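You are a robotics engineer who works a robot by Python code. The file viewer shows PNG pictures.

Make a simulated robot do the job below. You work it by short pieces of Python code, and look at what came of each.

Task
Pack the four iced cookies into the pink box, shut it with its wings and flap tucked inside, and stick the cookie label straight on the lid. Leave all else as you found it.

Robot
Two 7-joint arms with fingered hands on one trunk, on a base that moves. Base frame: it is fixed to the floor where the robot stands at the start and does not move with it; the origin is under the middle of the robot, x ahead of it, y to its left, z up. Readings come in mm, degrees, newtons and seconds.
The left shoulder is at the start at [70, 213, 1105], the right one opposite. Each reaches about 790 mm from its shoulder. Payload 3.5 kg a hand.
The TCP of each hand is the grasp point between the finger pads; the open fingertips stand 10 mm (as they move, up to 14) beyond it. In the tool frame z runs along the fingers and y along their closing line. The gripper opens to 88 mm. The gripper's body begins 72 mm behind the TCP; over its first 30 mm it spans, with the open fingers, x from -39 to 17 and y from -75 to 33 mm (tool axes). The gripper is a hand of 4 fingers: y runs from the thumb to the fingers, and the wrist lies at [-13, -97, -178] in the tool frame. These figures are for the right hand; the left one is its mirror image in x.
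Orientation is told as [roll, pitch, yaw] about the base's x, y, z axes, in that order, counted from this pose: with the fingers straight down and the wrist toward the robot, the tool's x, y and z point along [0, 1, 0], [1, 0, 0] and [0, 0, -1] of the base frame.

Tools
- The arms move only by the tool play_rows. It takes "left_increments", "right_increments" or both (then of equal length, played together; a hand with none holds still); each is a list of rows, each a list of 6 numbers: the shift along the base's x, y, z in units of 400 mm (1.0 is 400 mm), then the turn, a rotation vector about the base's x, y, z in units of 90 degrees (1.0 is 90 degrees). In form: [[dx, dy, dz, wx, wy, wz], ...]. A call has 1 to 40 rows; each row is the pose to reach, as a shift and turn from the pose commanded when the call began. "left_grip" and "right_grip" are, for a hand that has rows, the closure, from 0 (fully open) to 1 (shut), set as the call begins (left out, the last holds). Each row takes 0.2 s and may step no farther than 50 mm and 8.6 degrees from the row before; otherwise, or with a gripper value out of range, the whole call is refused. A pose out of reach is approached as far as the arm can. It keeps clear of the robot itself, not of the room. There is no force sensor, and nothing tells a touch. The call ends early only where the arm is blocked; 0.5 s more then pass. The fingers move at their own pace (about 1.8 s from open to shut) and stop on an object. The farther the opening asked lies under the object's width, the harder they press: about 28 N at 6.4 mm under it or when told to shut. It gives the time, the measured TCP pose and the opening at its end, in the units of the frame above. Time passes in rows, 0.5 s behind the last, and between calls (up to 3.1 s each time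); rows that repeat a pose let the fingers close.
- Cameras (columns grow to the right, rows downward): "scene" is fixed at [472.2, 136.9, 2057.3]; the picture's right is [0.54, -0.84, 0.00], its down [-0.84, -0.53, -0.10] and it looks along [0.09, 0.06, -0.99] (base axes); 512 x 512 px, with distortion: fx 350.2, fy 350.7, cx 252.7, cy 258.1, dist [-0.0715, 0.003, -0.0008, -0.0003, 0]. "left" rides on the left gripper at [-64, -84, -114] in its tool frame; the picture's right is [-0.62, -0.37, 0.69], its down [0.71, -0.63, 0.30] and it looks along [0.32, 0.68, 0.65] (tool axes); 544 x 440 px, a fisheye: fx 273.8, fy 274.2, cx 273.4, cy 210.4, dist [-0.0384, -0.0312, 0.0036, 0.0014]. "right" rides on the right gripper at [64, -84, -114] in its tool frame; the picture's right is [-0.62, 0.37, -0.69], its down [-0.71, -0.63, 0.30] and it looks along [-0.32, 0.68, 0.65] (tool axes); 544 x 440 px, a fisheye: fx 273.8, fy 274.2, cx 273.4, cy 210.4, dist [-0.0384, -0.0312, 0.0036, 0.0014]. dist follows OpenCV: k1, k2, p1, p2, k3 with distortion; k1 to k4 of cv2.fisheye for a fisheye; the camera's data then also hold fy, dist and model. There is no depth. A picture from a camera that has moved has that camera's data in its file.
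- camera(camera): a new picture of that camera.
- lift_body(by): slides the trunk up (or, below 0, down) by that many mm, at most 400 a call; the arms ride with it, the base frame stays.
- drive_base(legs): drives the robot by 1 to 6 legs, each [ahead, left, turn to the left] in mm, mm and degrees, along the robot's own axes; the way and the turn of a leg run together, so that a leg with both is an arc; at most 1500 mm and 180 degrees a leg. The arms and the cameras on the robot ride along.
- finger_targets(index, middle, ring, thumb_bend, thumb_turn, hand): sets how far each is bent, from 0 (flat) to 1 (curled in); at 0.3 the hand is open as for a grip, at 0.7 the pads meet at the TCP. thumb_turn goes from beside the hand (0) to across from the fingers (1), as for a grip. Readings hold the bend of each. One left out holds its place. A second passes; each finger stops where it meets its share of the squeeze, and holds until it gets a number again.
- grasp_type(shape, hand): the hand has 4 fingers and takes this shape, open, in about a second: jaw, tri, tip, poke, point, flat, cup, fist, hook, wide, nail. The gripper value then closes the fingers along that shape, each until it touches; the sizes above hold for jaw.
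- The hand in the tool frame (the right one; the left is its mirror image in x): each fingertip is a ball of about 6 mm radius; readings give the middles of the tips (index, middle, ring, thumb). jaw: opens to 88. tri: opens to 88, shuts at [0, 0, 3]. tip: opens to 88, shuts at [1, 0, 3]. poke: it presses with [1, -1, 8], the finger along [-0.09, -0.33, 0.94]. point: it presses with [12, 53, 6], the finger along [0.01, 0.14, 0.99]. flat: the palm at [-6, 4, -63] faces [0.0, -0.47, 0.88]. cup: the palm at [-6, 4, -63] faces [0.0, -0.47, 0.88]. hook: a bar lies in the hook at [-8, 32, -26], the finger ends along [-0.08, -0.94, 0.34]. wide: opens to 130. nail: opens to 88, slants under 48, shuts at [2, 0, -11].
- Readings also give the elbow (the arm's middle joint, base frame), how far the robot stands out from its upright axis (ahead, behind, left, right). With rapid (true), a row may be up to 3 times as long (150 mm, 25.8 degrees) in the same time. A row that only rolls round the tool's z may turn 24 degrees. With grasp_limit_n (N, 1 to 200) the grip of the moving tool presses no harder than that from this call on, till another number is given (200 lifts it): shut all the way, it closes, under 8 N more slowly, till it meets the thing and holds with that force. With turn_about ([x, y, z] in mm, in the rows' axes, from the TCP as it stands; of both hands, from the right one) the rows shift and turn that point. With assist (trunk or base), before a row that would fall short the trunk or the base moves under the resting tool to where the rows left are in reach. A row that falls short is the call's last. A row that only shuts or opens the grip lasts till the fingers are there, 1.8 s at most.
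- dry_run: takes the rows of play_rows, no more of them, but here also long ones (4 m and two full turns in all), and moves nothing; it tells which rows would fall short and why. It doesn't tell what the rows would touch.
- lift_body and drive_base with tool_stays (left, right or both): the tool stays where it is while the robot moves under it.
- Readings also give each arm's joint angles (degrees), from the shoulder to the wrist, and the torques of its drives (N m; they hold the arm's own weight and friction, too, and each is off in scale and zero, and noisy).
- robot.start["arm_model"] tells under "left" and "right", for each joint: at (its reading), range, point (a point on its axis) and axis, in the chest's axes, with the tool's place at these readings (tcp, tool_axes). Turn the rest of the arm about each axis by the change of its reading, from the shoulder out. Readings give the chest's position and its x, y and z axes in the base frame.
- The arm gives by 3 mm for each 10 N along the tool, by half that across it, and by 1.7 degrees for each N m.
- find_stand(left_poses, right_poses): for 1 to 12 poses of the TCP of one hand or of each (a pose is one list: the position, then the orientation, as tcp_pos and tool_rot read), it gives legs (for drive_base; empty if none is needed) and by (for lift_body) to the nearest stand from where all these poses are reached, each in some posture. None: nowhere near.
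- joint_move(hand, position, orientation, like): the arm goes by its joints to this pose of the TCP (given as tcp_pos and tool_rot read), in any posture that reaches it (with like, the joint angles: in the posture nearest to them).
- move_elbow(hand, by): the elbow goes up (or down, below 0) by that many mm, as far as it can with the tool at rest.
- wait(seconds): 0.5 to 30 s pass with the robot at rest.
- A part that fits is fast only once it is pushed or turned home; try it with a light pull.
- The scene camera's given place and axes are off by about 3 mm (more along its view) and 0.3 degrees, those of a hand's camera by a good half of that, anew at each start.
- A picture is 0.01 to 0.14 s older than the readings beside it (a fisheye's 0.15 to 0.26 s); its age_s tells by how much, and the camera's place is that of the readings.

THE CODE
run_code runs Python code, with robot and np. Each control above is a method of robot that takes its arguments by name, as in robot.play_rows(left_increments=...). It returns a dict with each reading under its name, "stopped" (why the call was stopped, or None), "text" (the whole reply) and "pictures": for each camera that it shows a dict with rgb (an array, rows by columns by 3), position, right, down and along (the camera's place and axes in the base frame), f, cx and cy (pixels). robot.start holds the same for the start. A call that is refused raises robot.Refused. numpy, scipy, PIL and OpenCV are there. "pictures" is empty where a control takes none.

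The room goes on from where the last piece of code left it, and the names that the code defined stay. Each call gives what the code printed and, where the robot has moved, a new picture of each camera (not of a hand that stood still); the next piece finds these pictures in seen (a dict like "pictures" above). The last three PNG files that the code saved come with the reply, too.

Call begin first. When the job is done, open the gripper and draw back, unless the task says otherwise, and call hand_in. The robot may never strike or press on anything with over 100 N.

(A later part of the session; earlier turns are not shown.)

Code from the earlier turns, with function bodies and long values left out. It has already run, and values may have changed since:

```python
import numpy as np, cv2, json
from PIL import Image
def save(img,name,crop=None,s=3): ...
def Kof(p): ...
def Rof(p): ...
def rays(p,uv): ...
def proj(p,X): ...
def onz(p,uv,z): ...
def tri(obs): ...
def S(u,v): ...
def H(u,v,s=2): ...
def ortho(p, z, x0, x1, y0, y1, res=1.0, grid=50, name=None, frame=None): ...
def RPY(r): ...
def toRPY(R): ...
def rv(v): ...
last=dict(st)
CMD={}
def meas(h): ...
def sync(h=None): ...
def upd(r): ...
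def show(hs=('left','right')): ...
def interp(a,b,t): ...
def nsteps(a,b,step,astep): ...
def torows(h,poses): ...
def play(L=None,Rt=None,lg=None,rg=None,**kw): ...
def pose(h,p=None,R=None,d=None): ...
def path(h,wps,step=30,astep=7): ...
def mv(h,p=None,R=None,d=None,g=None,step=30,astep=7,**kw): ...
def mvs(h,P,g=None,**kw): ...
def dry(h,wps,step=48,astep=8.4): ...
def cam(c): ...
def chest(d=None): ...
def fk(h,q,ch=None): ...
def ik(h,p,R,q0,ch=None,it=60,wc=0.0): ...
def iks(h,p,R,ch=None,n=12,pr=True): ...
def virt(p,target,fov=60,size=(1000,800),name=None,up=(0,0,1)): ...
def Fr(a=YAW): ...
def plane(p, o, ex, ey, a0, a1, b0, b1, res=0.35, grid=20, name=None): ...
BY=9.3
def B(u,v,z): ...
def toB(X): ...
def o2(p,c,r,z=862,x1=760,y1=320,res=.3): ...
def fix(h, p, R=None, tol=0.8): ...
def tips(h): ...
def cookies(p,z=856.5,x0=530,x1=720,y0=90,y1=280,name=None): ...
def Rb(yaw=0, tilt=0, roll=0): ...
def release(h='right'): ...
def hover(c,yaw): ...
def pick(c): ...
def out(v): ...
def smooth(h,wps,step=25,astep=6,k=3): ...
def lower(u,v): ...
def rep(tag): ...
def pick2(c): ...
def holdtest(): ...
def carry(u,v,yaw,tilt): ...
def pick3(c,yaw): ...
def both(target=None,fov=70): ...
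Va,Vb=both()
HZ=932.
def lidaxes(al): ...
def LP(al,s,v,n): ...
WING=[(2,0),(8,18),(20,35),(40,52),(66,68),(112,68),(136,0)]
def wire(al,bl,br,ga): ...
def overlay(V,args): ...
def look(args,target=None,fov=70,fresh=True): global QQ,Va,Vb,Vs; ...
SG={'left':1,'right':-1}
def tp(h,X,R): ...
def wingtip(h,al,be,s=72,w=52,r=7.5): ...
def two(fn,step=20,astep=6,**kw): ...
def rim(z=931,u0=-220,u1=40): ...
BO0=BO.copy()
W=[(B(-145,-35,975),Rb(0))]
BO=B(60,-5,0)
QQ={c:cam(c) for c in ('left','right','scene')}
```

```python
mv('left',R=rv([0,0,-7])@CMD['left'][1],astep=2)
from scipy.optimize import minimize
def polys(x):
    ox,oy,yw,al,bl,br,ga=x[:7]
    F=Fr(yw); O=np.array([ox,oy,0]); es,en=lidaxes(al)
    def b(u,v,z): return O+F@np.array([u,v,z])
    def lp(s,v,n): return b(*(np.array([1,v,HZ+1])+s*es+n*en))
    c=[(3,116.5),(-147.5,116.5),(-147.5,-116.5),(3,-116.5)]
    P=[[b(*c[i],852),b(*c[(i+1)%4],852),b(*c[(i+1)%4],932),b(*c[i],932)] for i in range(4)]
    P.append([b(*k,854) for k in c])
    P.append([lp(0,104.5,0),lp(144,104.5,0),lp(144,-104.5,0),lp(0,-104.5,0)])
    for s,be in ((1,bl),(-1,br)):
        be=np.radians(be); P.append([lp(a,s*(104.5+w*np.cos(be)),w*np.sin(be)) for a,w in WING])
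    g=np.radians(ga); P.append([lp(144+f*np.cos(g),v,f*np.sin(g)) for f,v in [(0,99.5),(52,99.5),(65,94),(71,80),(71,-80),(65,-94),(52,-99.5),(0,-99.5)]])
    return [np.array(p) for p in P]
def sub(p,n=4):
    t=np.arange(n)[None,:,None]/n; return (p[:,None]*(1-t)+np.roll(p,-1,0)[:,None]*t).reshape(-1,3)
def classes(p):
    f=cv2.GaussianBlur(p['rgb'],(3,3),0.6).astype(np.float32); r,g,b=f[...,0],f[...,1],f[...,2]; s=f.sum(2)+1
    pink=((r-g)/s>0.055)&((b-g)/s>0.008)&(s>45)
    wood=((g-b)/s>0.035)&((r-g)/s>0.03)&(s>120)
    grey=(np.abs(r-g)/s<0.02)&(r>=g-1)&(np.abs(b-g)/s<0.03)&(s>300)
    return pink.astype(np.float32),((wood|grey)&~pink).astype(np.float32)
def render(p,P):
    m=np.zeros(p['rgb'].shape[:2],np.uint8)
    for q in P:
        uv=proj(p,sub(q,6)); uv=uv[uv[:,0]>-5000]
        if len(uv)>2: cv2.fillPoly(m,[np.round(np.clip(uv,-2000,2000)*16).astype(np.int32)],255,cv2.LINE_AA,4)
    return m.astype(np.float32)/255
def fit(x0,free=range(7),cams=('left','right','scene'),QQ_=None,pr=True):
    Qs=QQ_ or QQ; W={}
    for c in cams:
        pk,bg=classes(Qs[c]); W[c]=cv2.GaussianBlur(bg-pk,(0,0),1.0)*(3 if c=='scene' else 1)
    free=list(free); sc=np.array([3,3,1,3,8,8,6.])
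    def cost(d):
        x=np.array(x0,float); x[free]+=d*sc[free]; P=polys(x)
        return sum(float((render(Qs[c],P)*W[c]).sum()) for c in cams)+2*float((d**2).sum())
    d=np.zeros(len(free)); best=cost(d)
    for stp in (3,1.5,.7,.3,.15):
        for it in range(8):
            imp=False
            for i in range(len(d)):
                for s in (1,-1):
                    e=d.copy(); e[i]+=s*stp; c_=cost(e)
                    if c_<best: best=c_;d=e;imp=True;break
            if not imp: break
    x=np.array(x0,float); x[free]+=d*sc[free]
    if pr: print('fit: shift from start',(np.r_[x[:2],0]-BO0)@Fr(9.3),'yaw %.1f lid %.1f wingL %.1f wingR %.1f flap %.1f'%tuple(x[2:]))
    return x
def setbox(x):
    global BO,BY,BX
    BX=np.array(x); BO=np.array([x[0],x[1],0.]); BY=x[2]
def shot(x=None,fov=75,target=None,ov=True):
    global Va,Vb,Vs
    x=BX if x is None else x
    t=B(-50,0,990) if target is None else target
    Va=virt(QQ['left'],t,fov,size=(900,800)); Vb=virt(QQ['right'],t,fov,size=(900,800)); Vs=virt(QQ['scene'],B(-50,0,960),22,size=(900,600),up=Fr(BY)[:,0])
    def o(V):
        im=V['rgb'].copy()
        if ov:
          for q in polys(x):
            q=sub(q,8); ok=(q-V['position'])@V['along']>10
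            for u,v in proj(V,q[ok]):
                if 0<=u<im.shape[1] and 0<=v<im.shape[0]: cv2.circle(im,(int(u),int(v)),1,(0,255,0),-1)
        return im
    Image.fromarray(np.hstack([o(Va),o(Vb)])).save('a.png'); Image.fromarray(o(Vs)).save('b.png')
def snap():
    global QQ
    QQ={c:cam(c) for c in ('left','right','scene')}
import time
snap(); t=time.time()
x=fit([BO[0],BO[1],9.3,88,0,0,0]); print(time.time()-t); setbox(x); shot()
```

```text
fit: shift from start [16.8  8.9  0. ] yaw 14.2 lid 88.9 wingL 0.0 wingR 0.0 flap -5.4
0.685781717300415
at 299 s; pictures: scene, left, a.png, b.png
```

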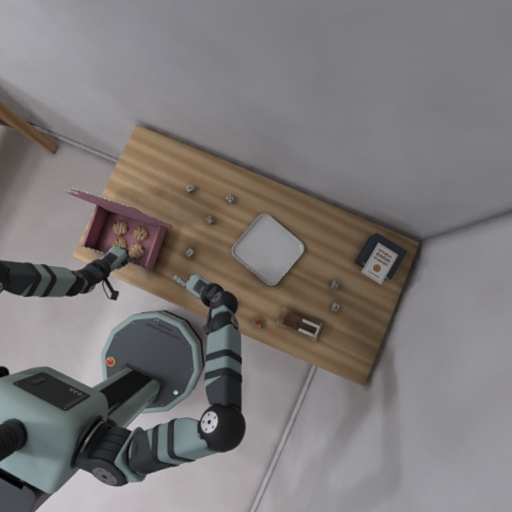

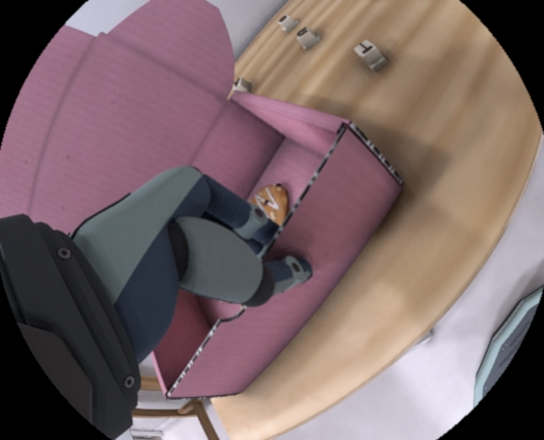

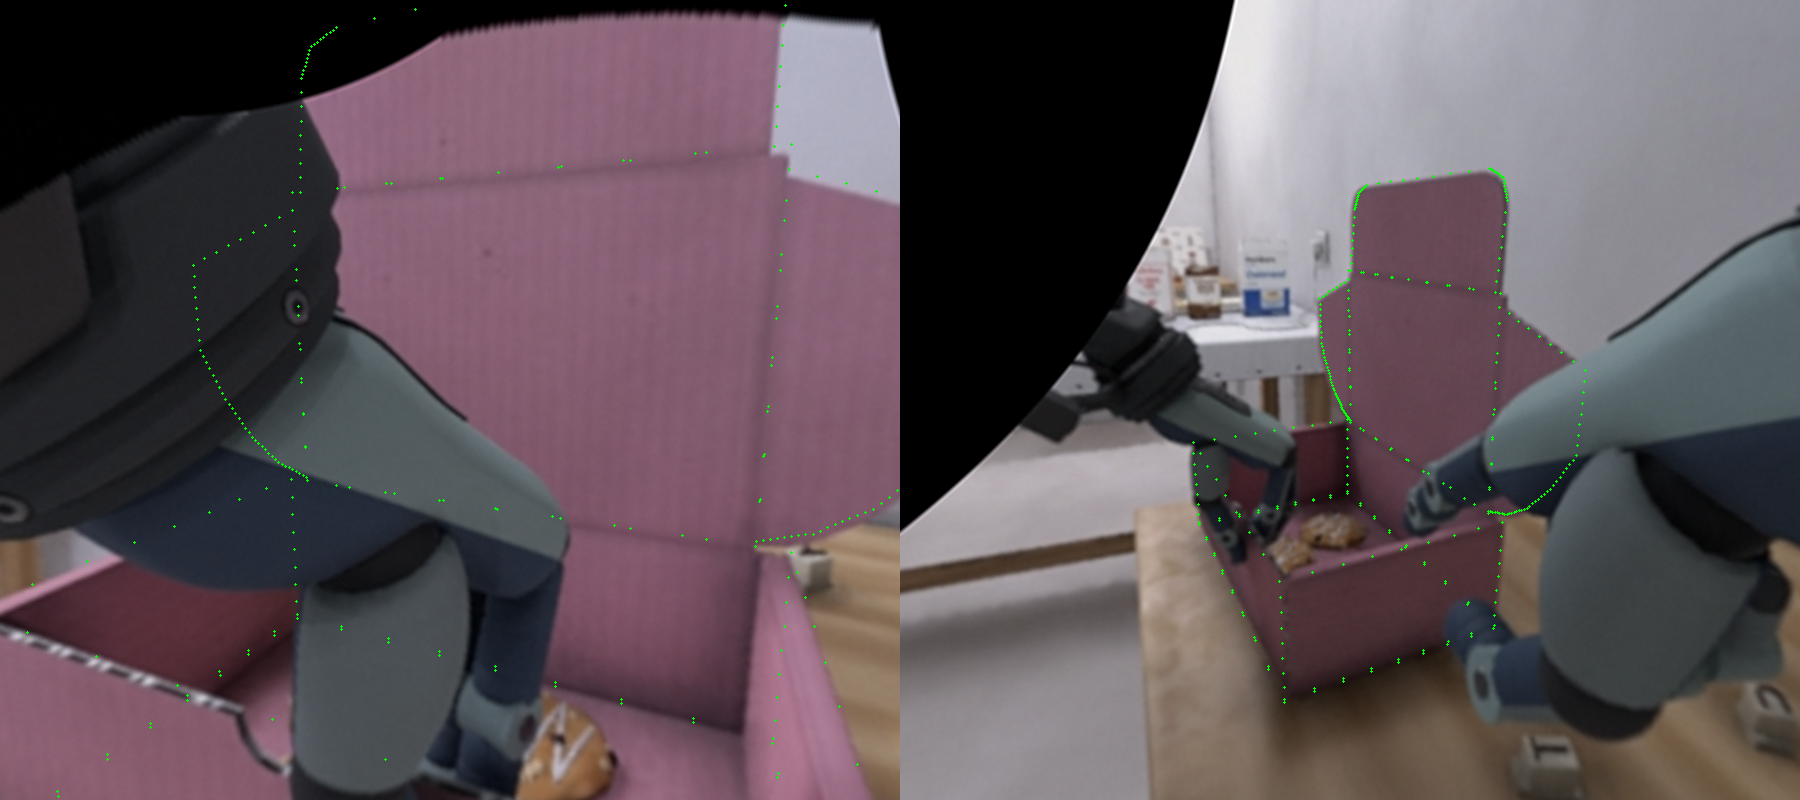

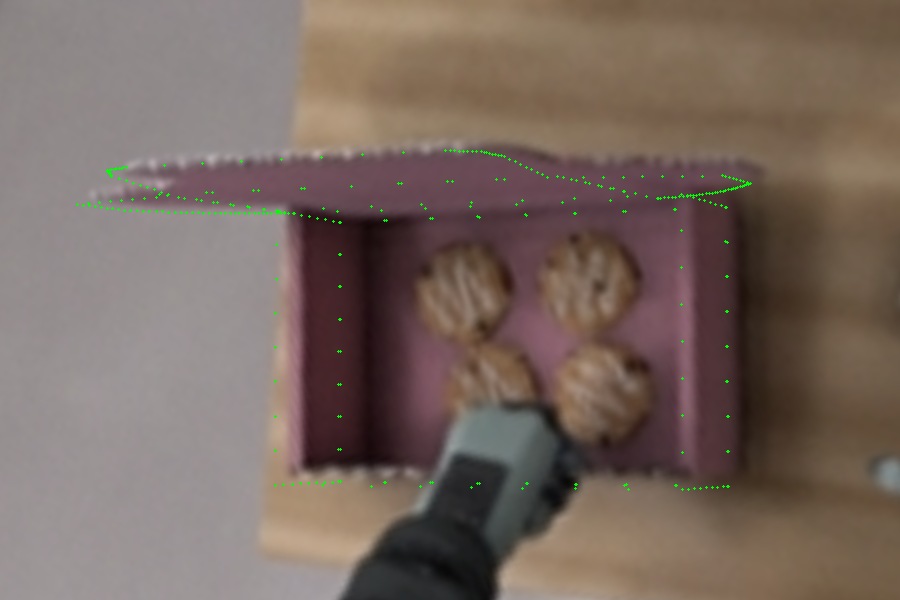

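```python
x=fit(BX,cams=('left','right')); setbox(x)
def adj(p,w):
    Rr=rv([w[0],w[1],0]); q=dict(p)
    for k in ('right','down','along'): q[k]=Rr@p[k]
    return q
pk,bg=classes(QQ['scene']); Wt=cv2.GaussianBlur(bg-pk,(0,0),1.0); Pp=polys(BX)
best=min(((float((render(adj(QQ['scene'],(a,b)),Pp)*Wt).sum()),a,b) for a in np.arange(-.8,.81,.05) for b in np.arange(-.8,.81,.05)))
print(best); SADJ=best[1:]
def snap():
    global QQ
    QQ={c:cam(c) for c in ('left','right','scene')}; QQ['scene']=adj(QQ['scene'],SADJ)
mv('left',R=rv([0,0,7])@CMD['left'][1],astep=2,g=1.0,grasp_limit_n=24)
mv('left',d=[0,0,-5],step=2); show(['left']); print(last['left_fingertips'],last['left_joint torques'])
snap(); x=fit(BX); setbox(x)
RW={'left':Rb(-84),'right':Rb(84)}
h='right'
W=[tp(h,wingtip(h,90,0,w=120,r=22),RW[h]),tp(h,wingtip(h,90,0,r=20),RW[h])]
r=dry(h,W); iks(h,*W[1],n=2); shot()
```

```text
fit: shift from start [16.3  8.5  0. ] yaw 14.4 lid 89.4 wingL 2.0 wingR 3.2 flap -4.5
(-1720.1005859375, np.float64(0.1500000000000008), np.float64(0.30000000000000093))
left [336.  555.1 905.8] [-0.2 -0.4  9.5] w 0.0 err [-0.6 -1.   2.8] elbow [191.1, 614.4, 1360.7] q [117.8, -7.2, 25.3, 114.5, 31.1, 31.2, 20.2]
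[[-5.8, 1.8, 3.0], [10.0, 0.5, 2.7], [22.8, -0.8, -0.8], [0.5, -8.3, 2.5]] [10.66, 1.35, 0.53, -0.2, -0.08, -0.2, 0.08]
fit: shift from start [15.9  8.6  0. ] yaw 15.1 lid 89.4 wingL 2.0 wingR 6.4 flap 1.2
right hand would fall short: row 4, 5, 6 (row 4: the arm is stretched; short by 23.0 mm and 1.0 degrees; no clear posture reaches the last pose from here; it does with the base 100.0 mm ahead and 0.0 to the left; it does with the tool turned by [5.0, -30.0, 0.0] degrees about the base axes; with assist the robot looks for a place from which the rows are in reach)
right fingertips at the last pose, as now bent (base frame): [[526.0, 483.0, 1002.0], [557.0, 400.0, 1030.0], [571.0, 400.0, 1035.0], [530.0, 428.0, 1004.0]]
  none
at 301 s; pictures: scene, left, a.png, b.png
```

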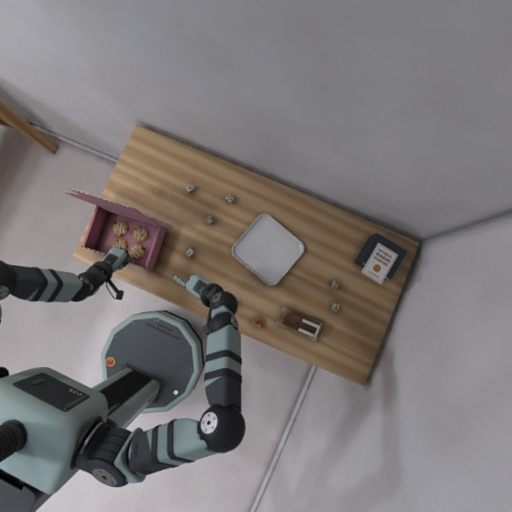

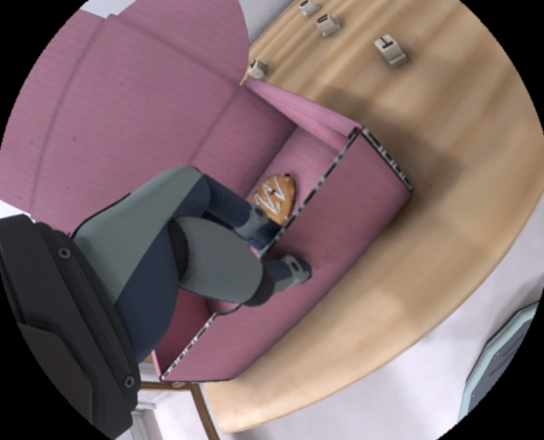

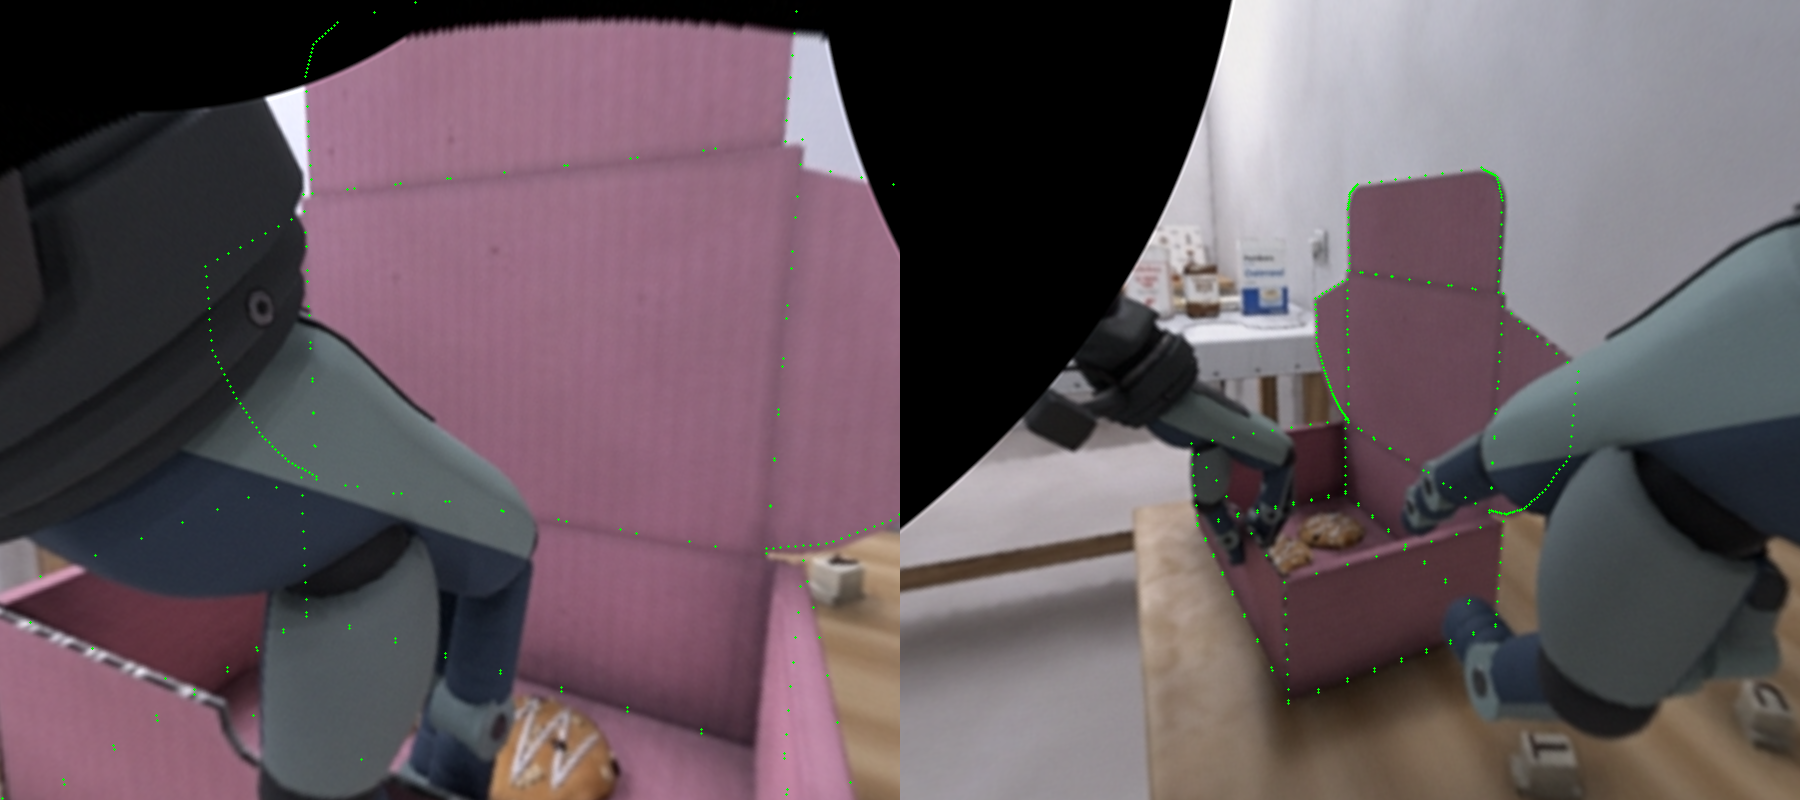

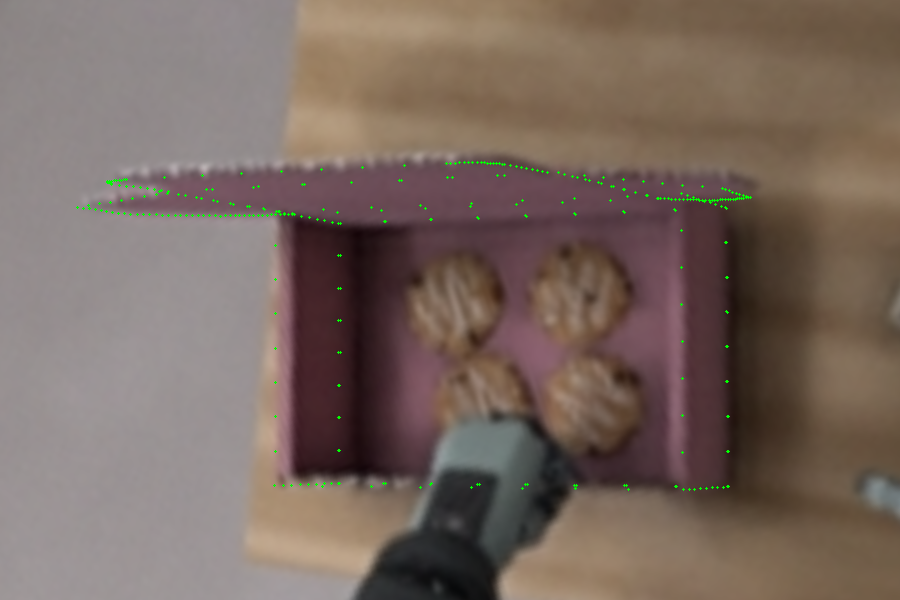

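```python
mv('left',d=[0,0,4],step=2)
pl=CMD['left']
upd(robot.drive_base(legs=[[65,0,0]],tool_stays='left')); upd(robot.wait(seconds=1)); sync(); show(); print(pl[0])
mv('left',d=[0,0,-5],step=2); show(['left']); print(last['left_fingertips'],last['left_joint torques'])
snap(); x=fit(BX); setbox(x)
RW={'left':Rb(-86),'right':Rb(86,5)}
W=[tp(h,wingtip(h,90,0,w=120,r=22),RW[h]),tp(h,wingtip(h,90,0,r=20),RW[h])]
r=dry(h,W); iks(h,*W[1],n=2); print(toB(tips('right')[0]))
```

```text
left [336.1 555.1 907.8] [-0.1 -0.2  9.4] w 0.0 err [0. 0. 0.] elbow [254.3, 599.4, 1361.7] q [118.3, -11.7, 29.6, 127.1, 41.8, 39.1, 36.2]
right [ 461.6  295.2 1000.2] [ 0.2 -0.4 89.1] w 40.2 err [0. 0. 0.] elbow [279.3, 61.9, 1359.5] q [125.0, 41.4, 27.5, 99.2, 10.1, -33.2, -101.5]
[336.6 556.1 907. ]
left [337.  554.9 907.2] [-0.1 -0.4  9.4] w 0.0 err [ 0.9 -0.2  4.4] elbow [259.2, 616.0, 1353.2] q [116.1, -8.7, 31.9, 126.6, 45.3, 40.0, 34.9]
[[-5.0, 0.8, 3.0], [10.0, 0.5, 2.7], [21.4, -0.5, -1.0], [1.6, -8.2, 2.2]] [8.74, 2.32, 0.49, 0.17, -0.38, -0.05, 0.08]
fit: shift from start [14.7  9.7  0. ] yaw 15.4 lid 89.4 wingL 0.8 wingR 0.8 flap -0.6
every row is in reach
right fingertips at the last pose, as now bent (base frame): [[525.0, 486.0, 1003.0], [558.0, 404.0, 1032.0], [571.0, 404.0, 1039.0], [531.0, 431.0, 1005.0]]
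  q [106.6  15.4  29.5  62.2  -7.4 -47.5 -93.9] margin 38 elbow [ 340.9  191.9 1306.7]
[ -77.2 -241.7 1021.6]
at 305 s; pictures: scene, right
```

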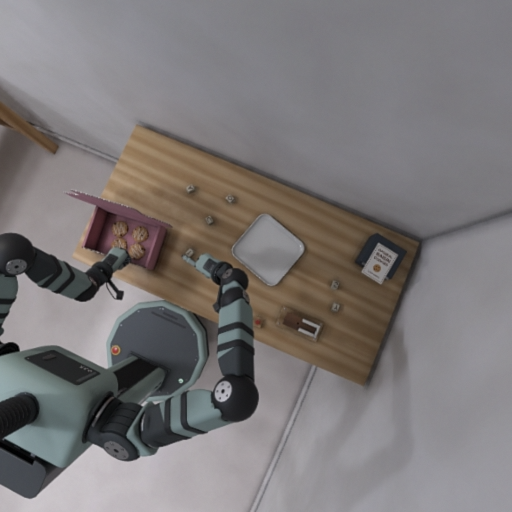

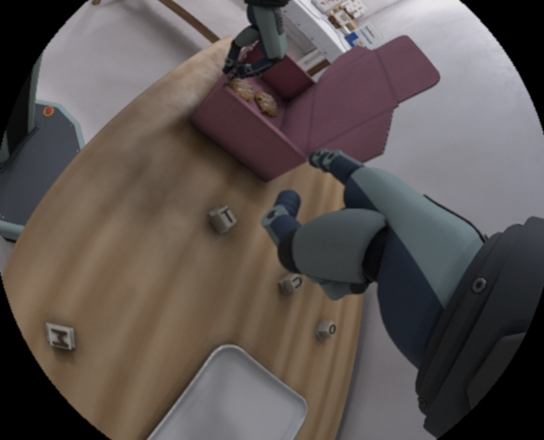

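```python
mvs(h,path(h,W))
mvs(h,path(h,[tp(h,wingtip(h,90,b,s=68,w=54),RW[h]) for b in range(-5,36,5)]))
show(['right']); print(last['right_joint torques'],last['right_fingertips'][0])
snap(); x=BX.copy(); x[5]=25; x=fit(x); setbox(x); shot()
```

```text
right [510.1 399.1 979.8] [ -5.   -0.3 101.1] w 39.6 err [2.7 0.4 0.7] elbow [330.0, 154.0, 1325.1] q [110.6, 23.3, 36.3, 79.3, 5.4, -37.8, -103.6]
[9.94, -1.4, 3.74, -0.78, -1.16, -0.85, -0.04] [11.3, 80.4, -21.3]
fit: shift from start [14.6  9.2  0. ] yaw 15.6 lid 80.4 wingL 2.0 wingR 33.8 flap -0.6
at 311 s; pictures: scene, right, a.png, b.png
```

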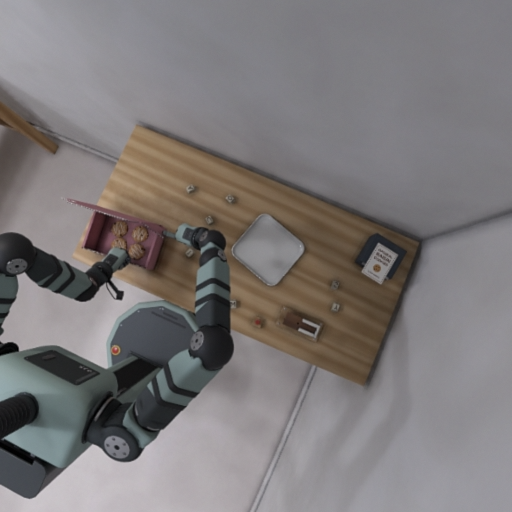

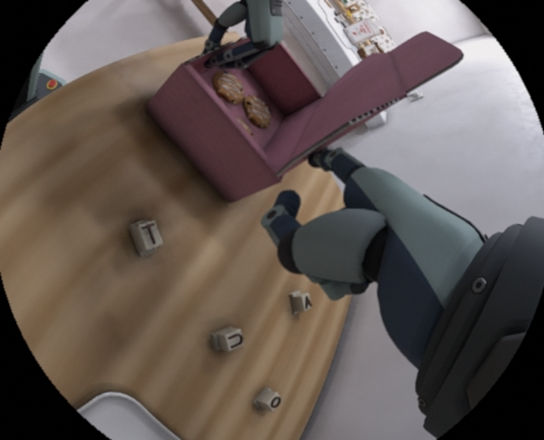

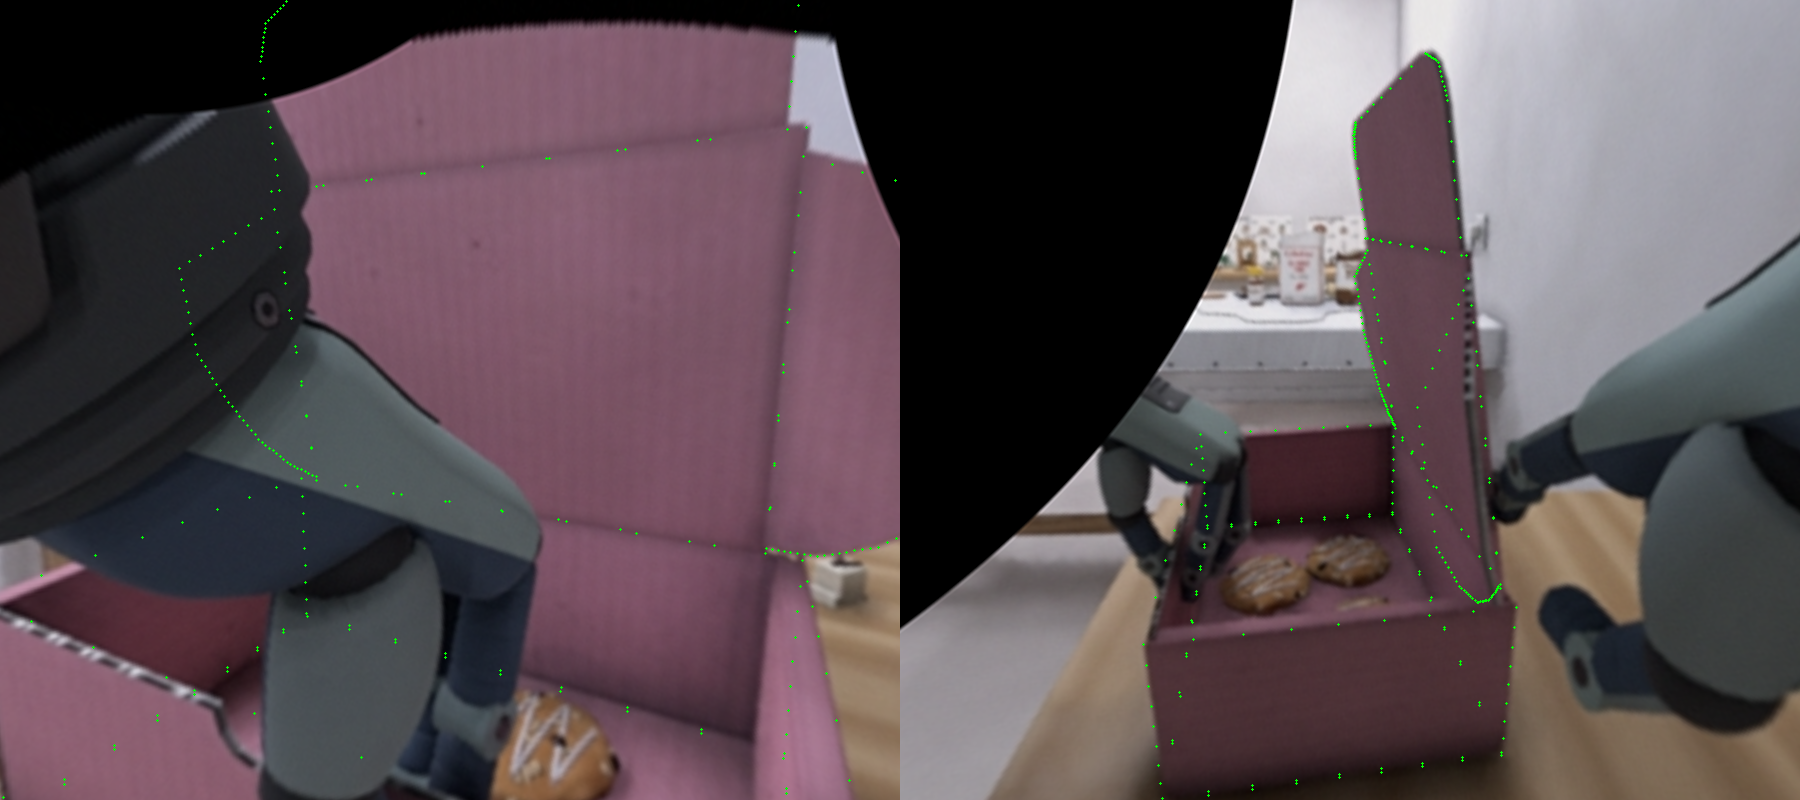

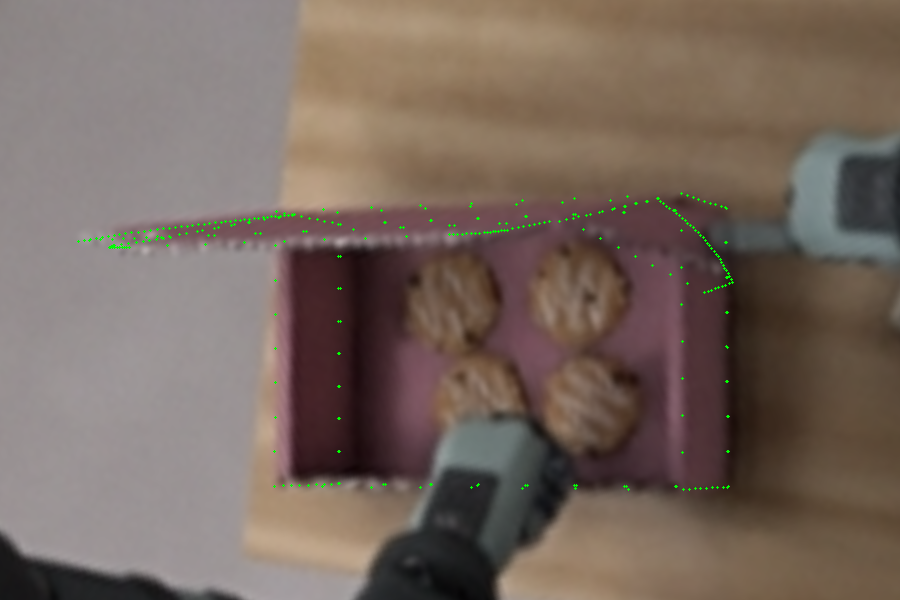

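```python
mvs(h,path(h,[tp(h,wingtip(h,al,b,s=70,w=52),RW[h]) for al,b in zip(np.linspace(84,84,13),range(30,91,5))]))
show(['right']); print(last['right_joint torques'],last['right_fingertips'][0])
snap(); x=BX.copy(); x[5]=88;x[3]=84; x=fit(x); setbox(x); shot()
```

```text
right [464.5 429.1 976.7] [ -4.9  -0.5 101.6] w 37.5 err [0.4 0.5 1.4] elbow [329.1, 157.5, 1339.0] q [112.9, 22.5, 37.4, 90.3, 5.7, -28.4, -100.6]
[9.33, -1.11, 3.95, -1.6, -0.97, -0.1, 0.06] [8.2, 78.0, -16.8]
fit: shift from start [13.7 11.1  0. ] yaw 15.6 lid 90.8 wingL 2.0 wingR 92.0 flap 6.0
at 314 s; pictures: scene, right, a.png, b.png
```

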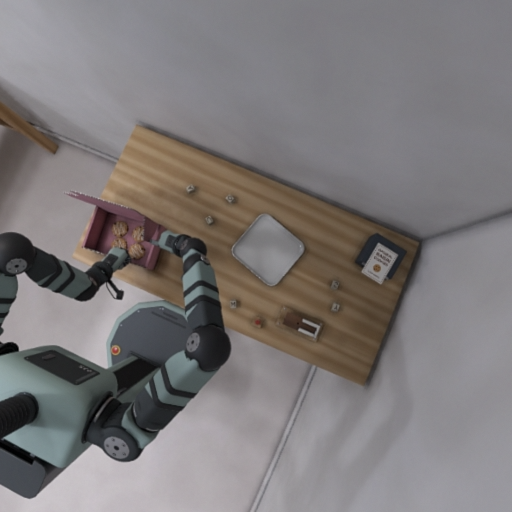

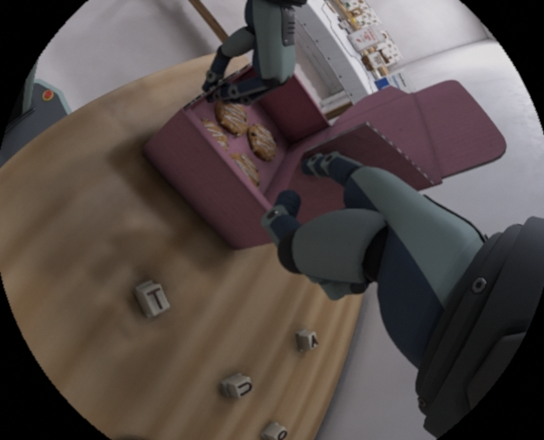

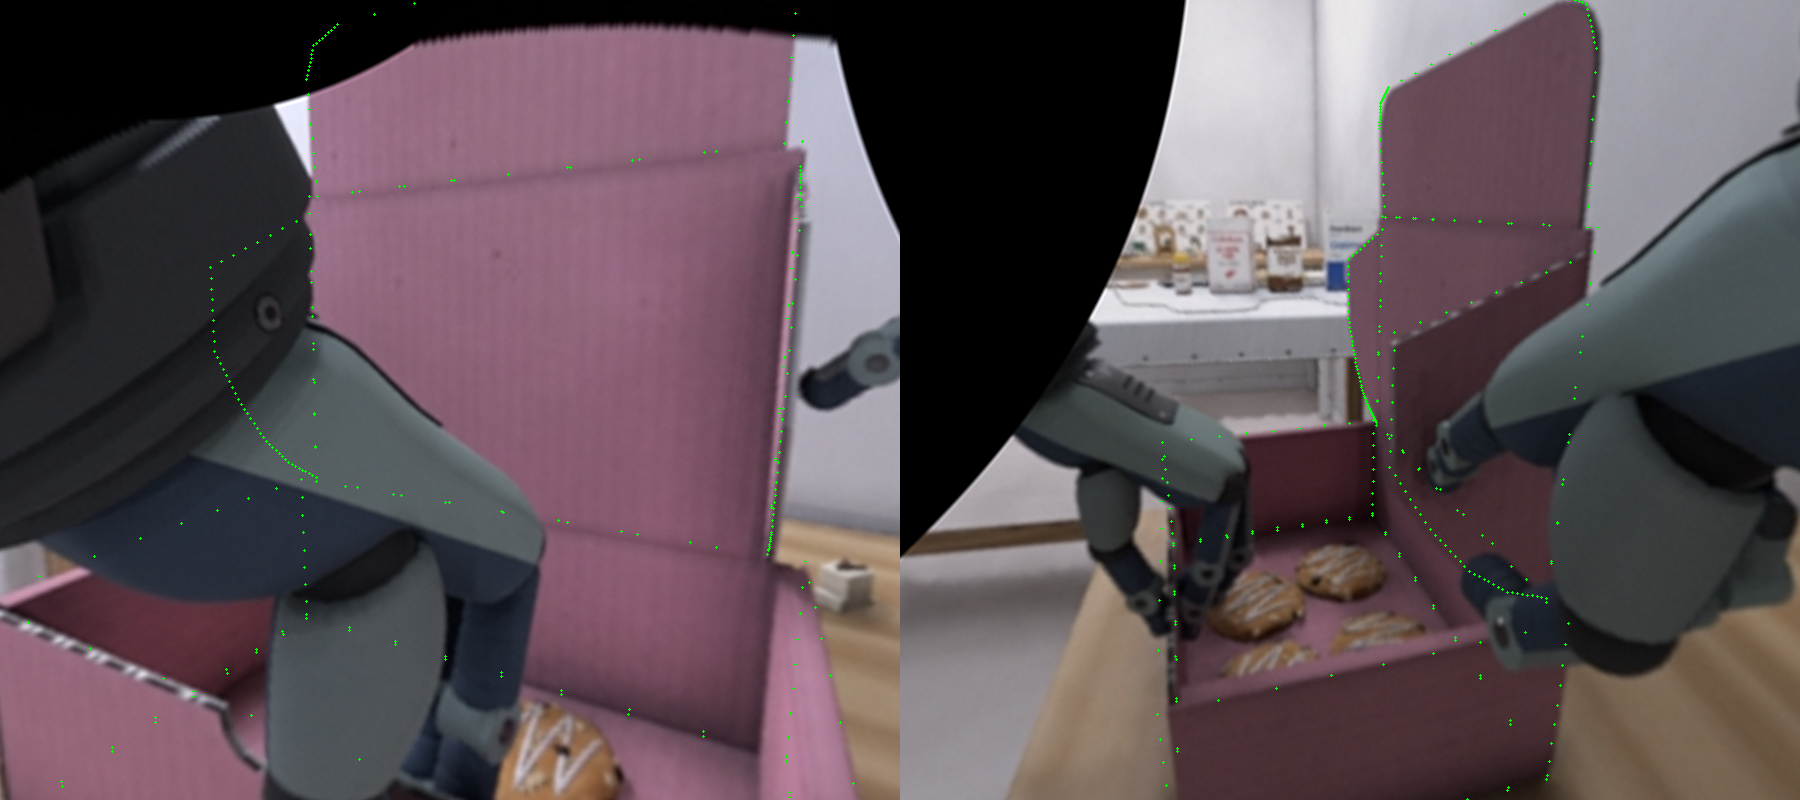

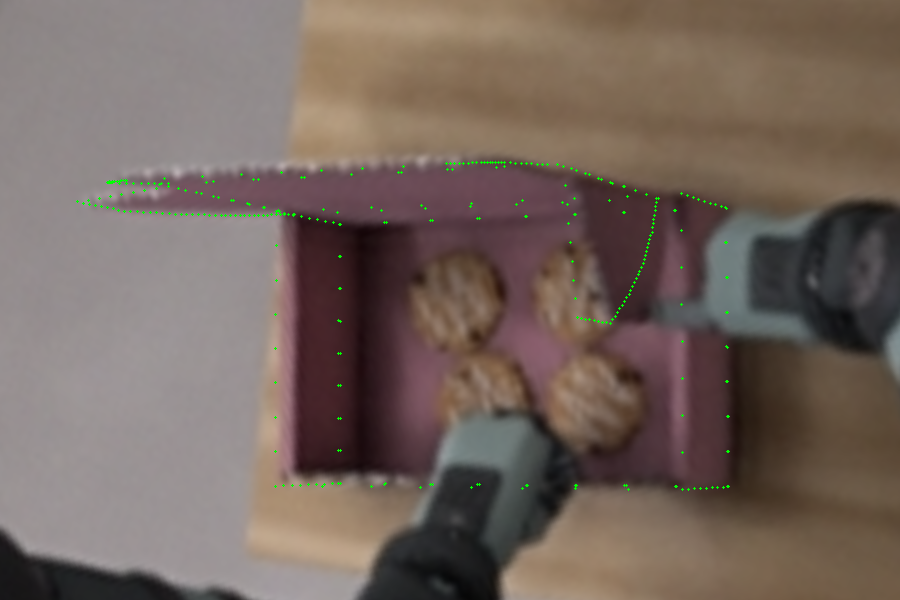

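```python
mvs(h,path(h,[tp(h,wingtip(h,88,b,s=72,w=52),RW[h]) for b in range(85,39,-5)]+[tp(h,wingtip(h,88,30,s=72,w=90),RW[h])]))
upd(robot.wait(seconds=1))
print(last['right_joint torques'],last['right_fingertips'][0])
snap(); x=BX.copy(); x[5]=60;x[3]=89; x=fit(x); setbox(x); shot()
```

```text
[9.73, -1.22, 3.24, -1.76, -0.89, -0.13, 0.03] [11.1, 81.3, -20.5]
fit: shift from start [15.  10.8  0. ] yaw 15.6 lid 89.0 wingL 0.0 wingR 55.6 flap -2.1
at 318 s; pictures: scene, right, a.png, b.png
```

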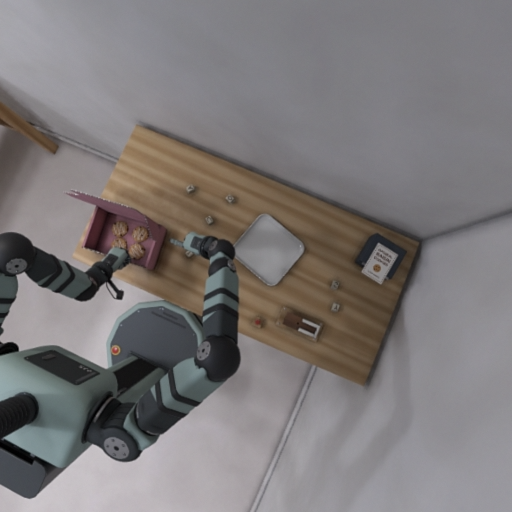

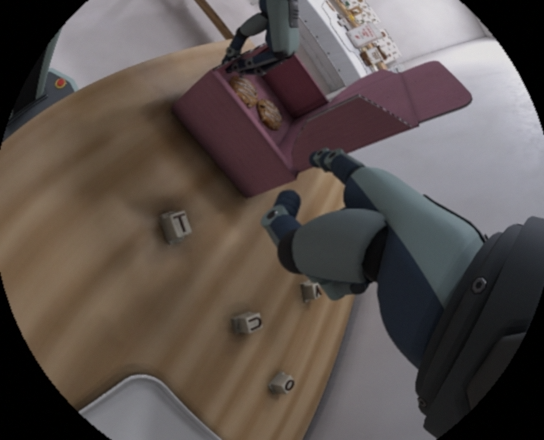

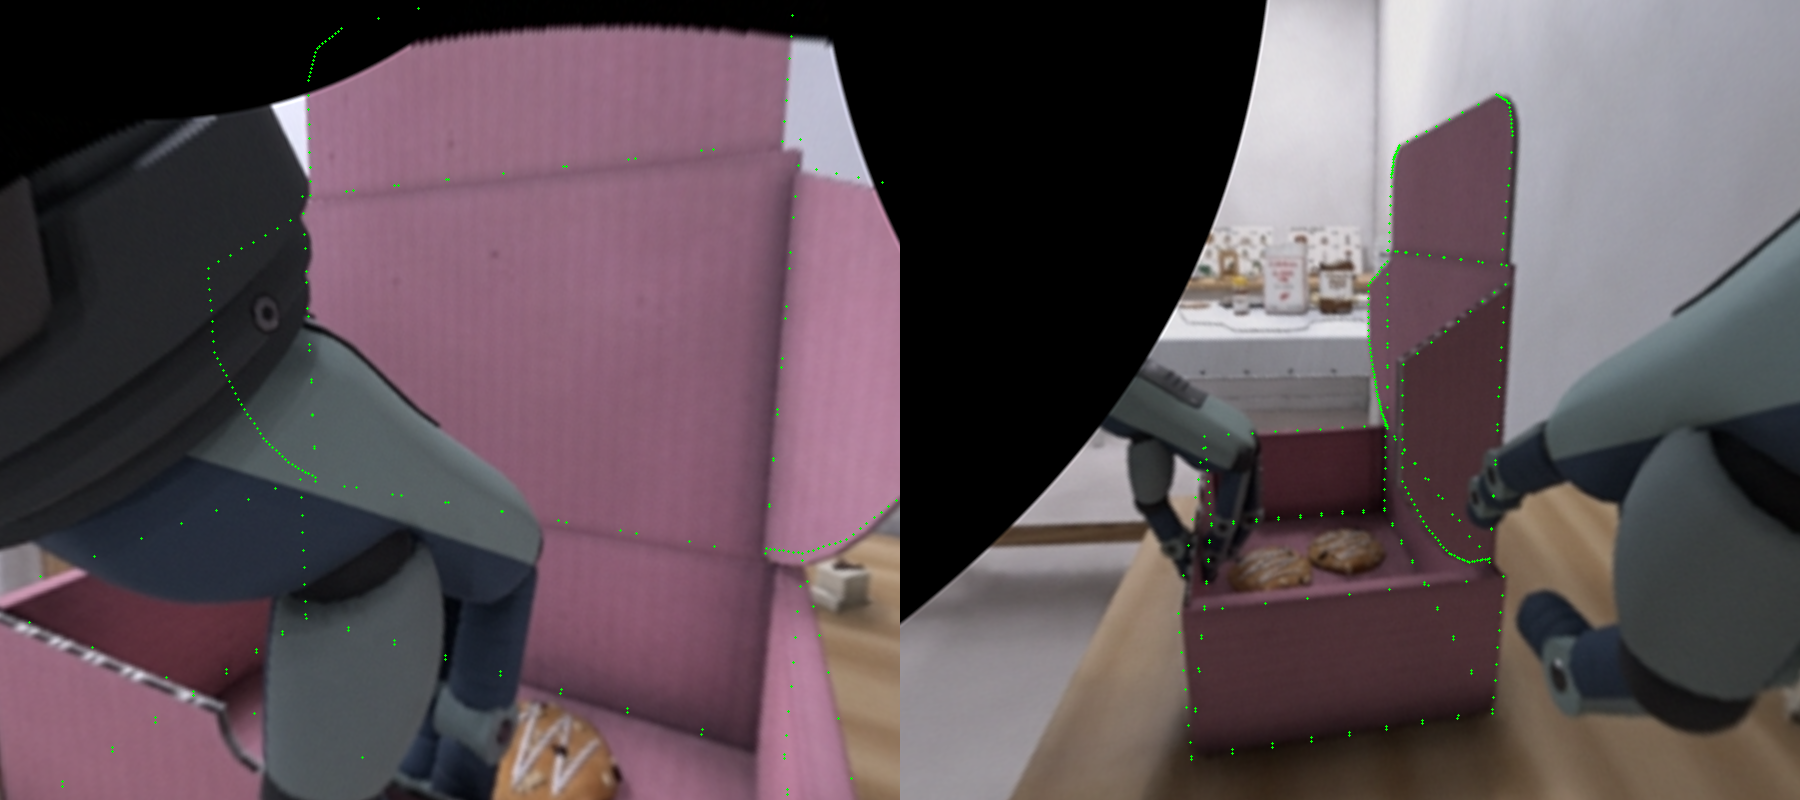

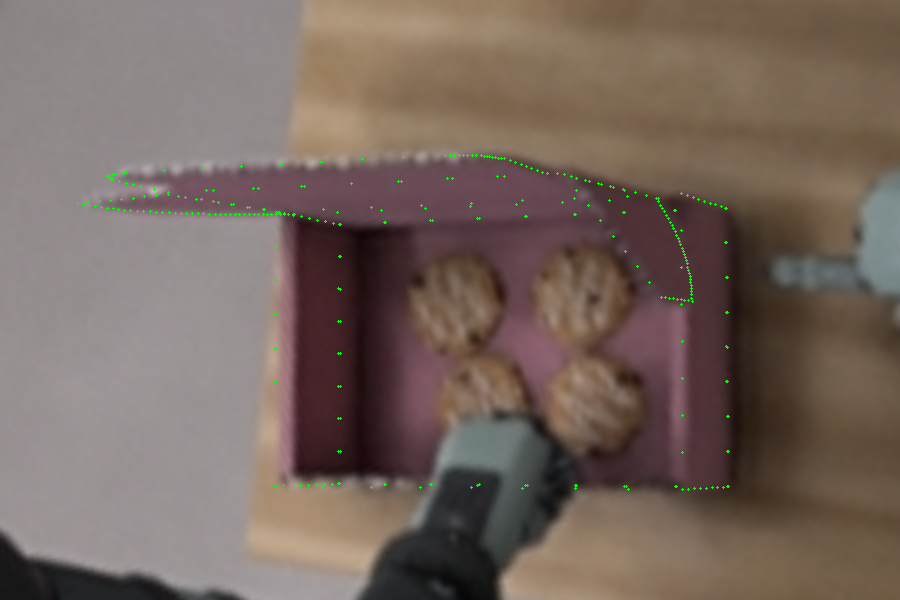

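```python
def foldpath(h,b0,b1):
    out=[]
    for b in np.arange(b0,b1+0.1,5 if b1>b0 else -5):
        al=np.interp(b,[0,20,60,90,130,150],[90,83,85,89,95,97]); yw=np.interp(b,[0,50,130],[86,86,66])
        out.append(tp(h,wingtip(h,al,b,s=np.interp(b,[30,90],[68,78]),w=np.interp(b,[30,90],[54,50])),Rb(-SG[h]*yw,5)))
    return out
mvs(h,path(h,foldpath(h,40,135)))
print(last['right_joint torques'],last['right_fingertips'][0])
snap(); x=BX.copy(); x[5]=128;x[3]=95; x=fit(x,free=[0,1,2,3,4,6]); setbox(x); shot(fov=85)
```

```text
[8.89, -0.57, 3.68, -1.35, -1.13, 0.19, 0.04] [12.0, 83.8, -26.0]
fit: shift from start [14.6 10.9  0. ] yaw 15.8 lid 104.0 wingL 0.0 wingR 128.0 flap 9.3
at 323 s; pictures: scene, right, a.png, b.png
```

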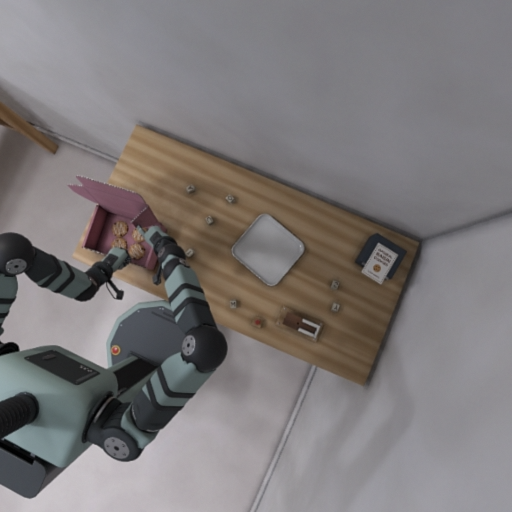

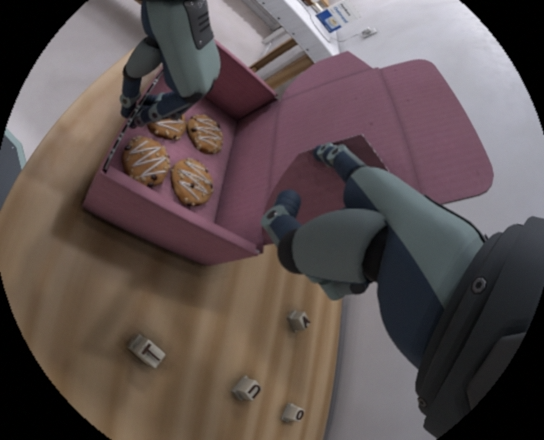

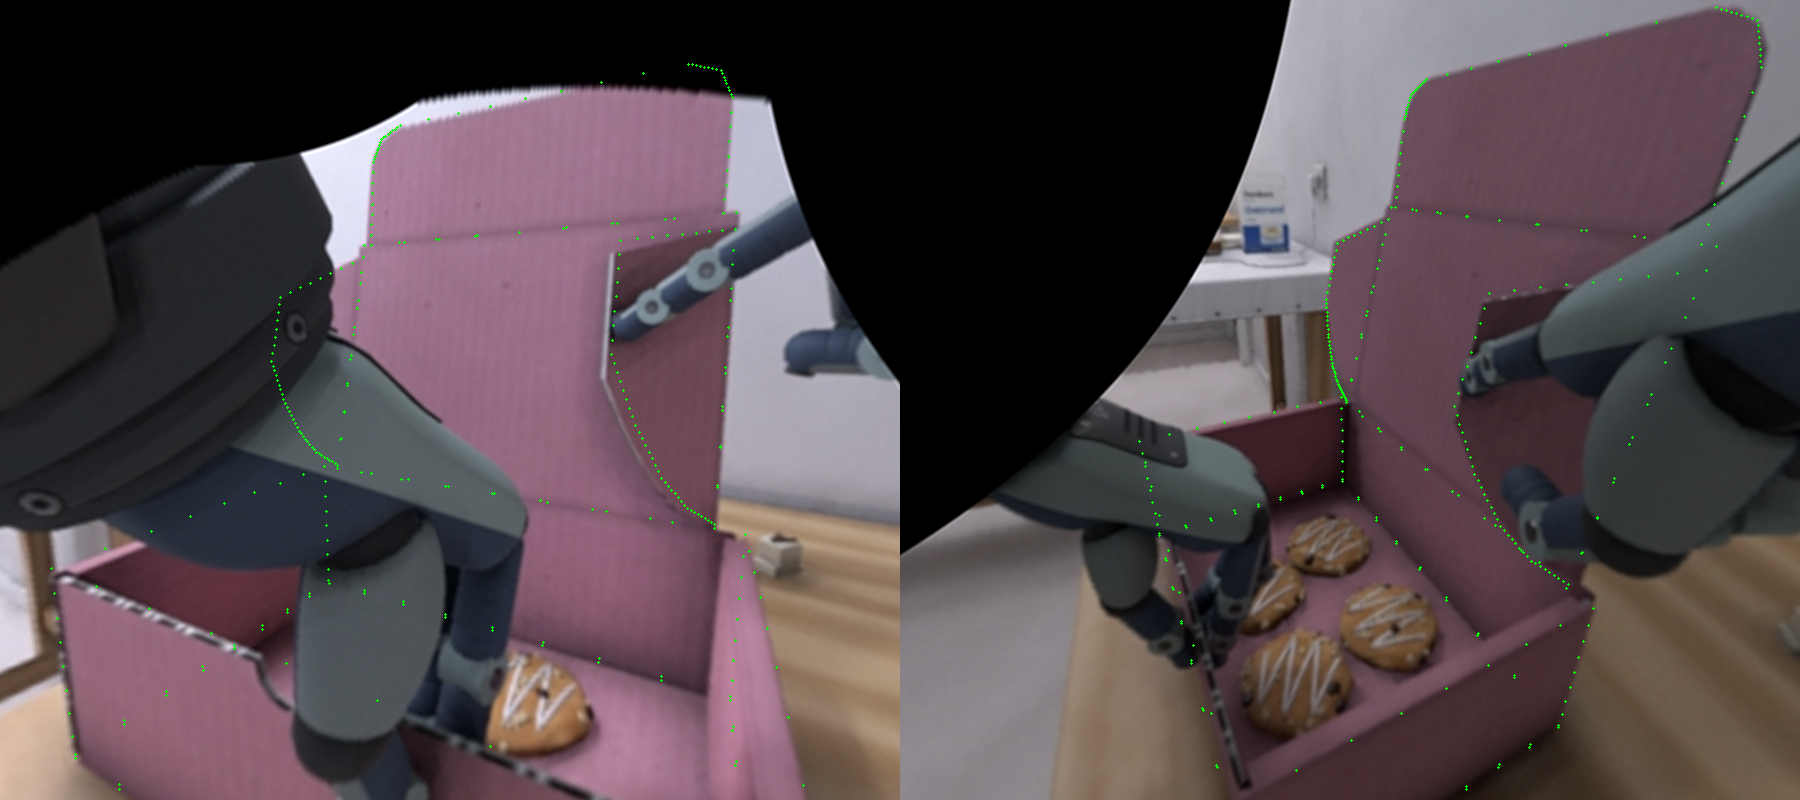

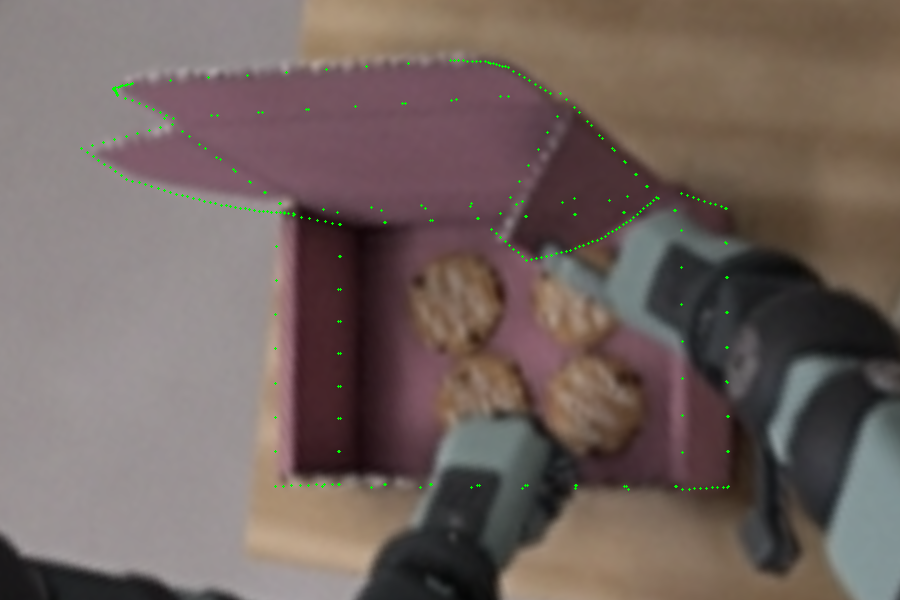

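```python
mvs(h,path(h,foldpath(h,130,70)+[tp(h,B(-55,-175,1015),Rb(80,5))]))
upd(robot.wait(seconds=1))
snap(); x=BX.copy(); x[5]=96;x[3]=90;x[6]=0; x=fit(x); setbox(x); shot(fov=85)
```

```text
fit: shift from start [15.  10.4  0. ] yaw 15.5 lid 99.5 wingL -3.2 wingR 88.4 flap 0.9
at 328 s; pictures: scene, right, a.png, b.png
```

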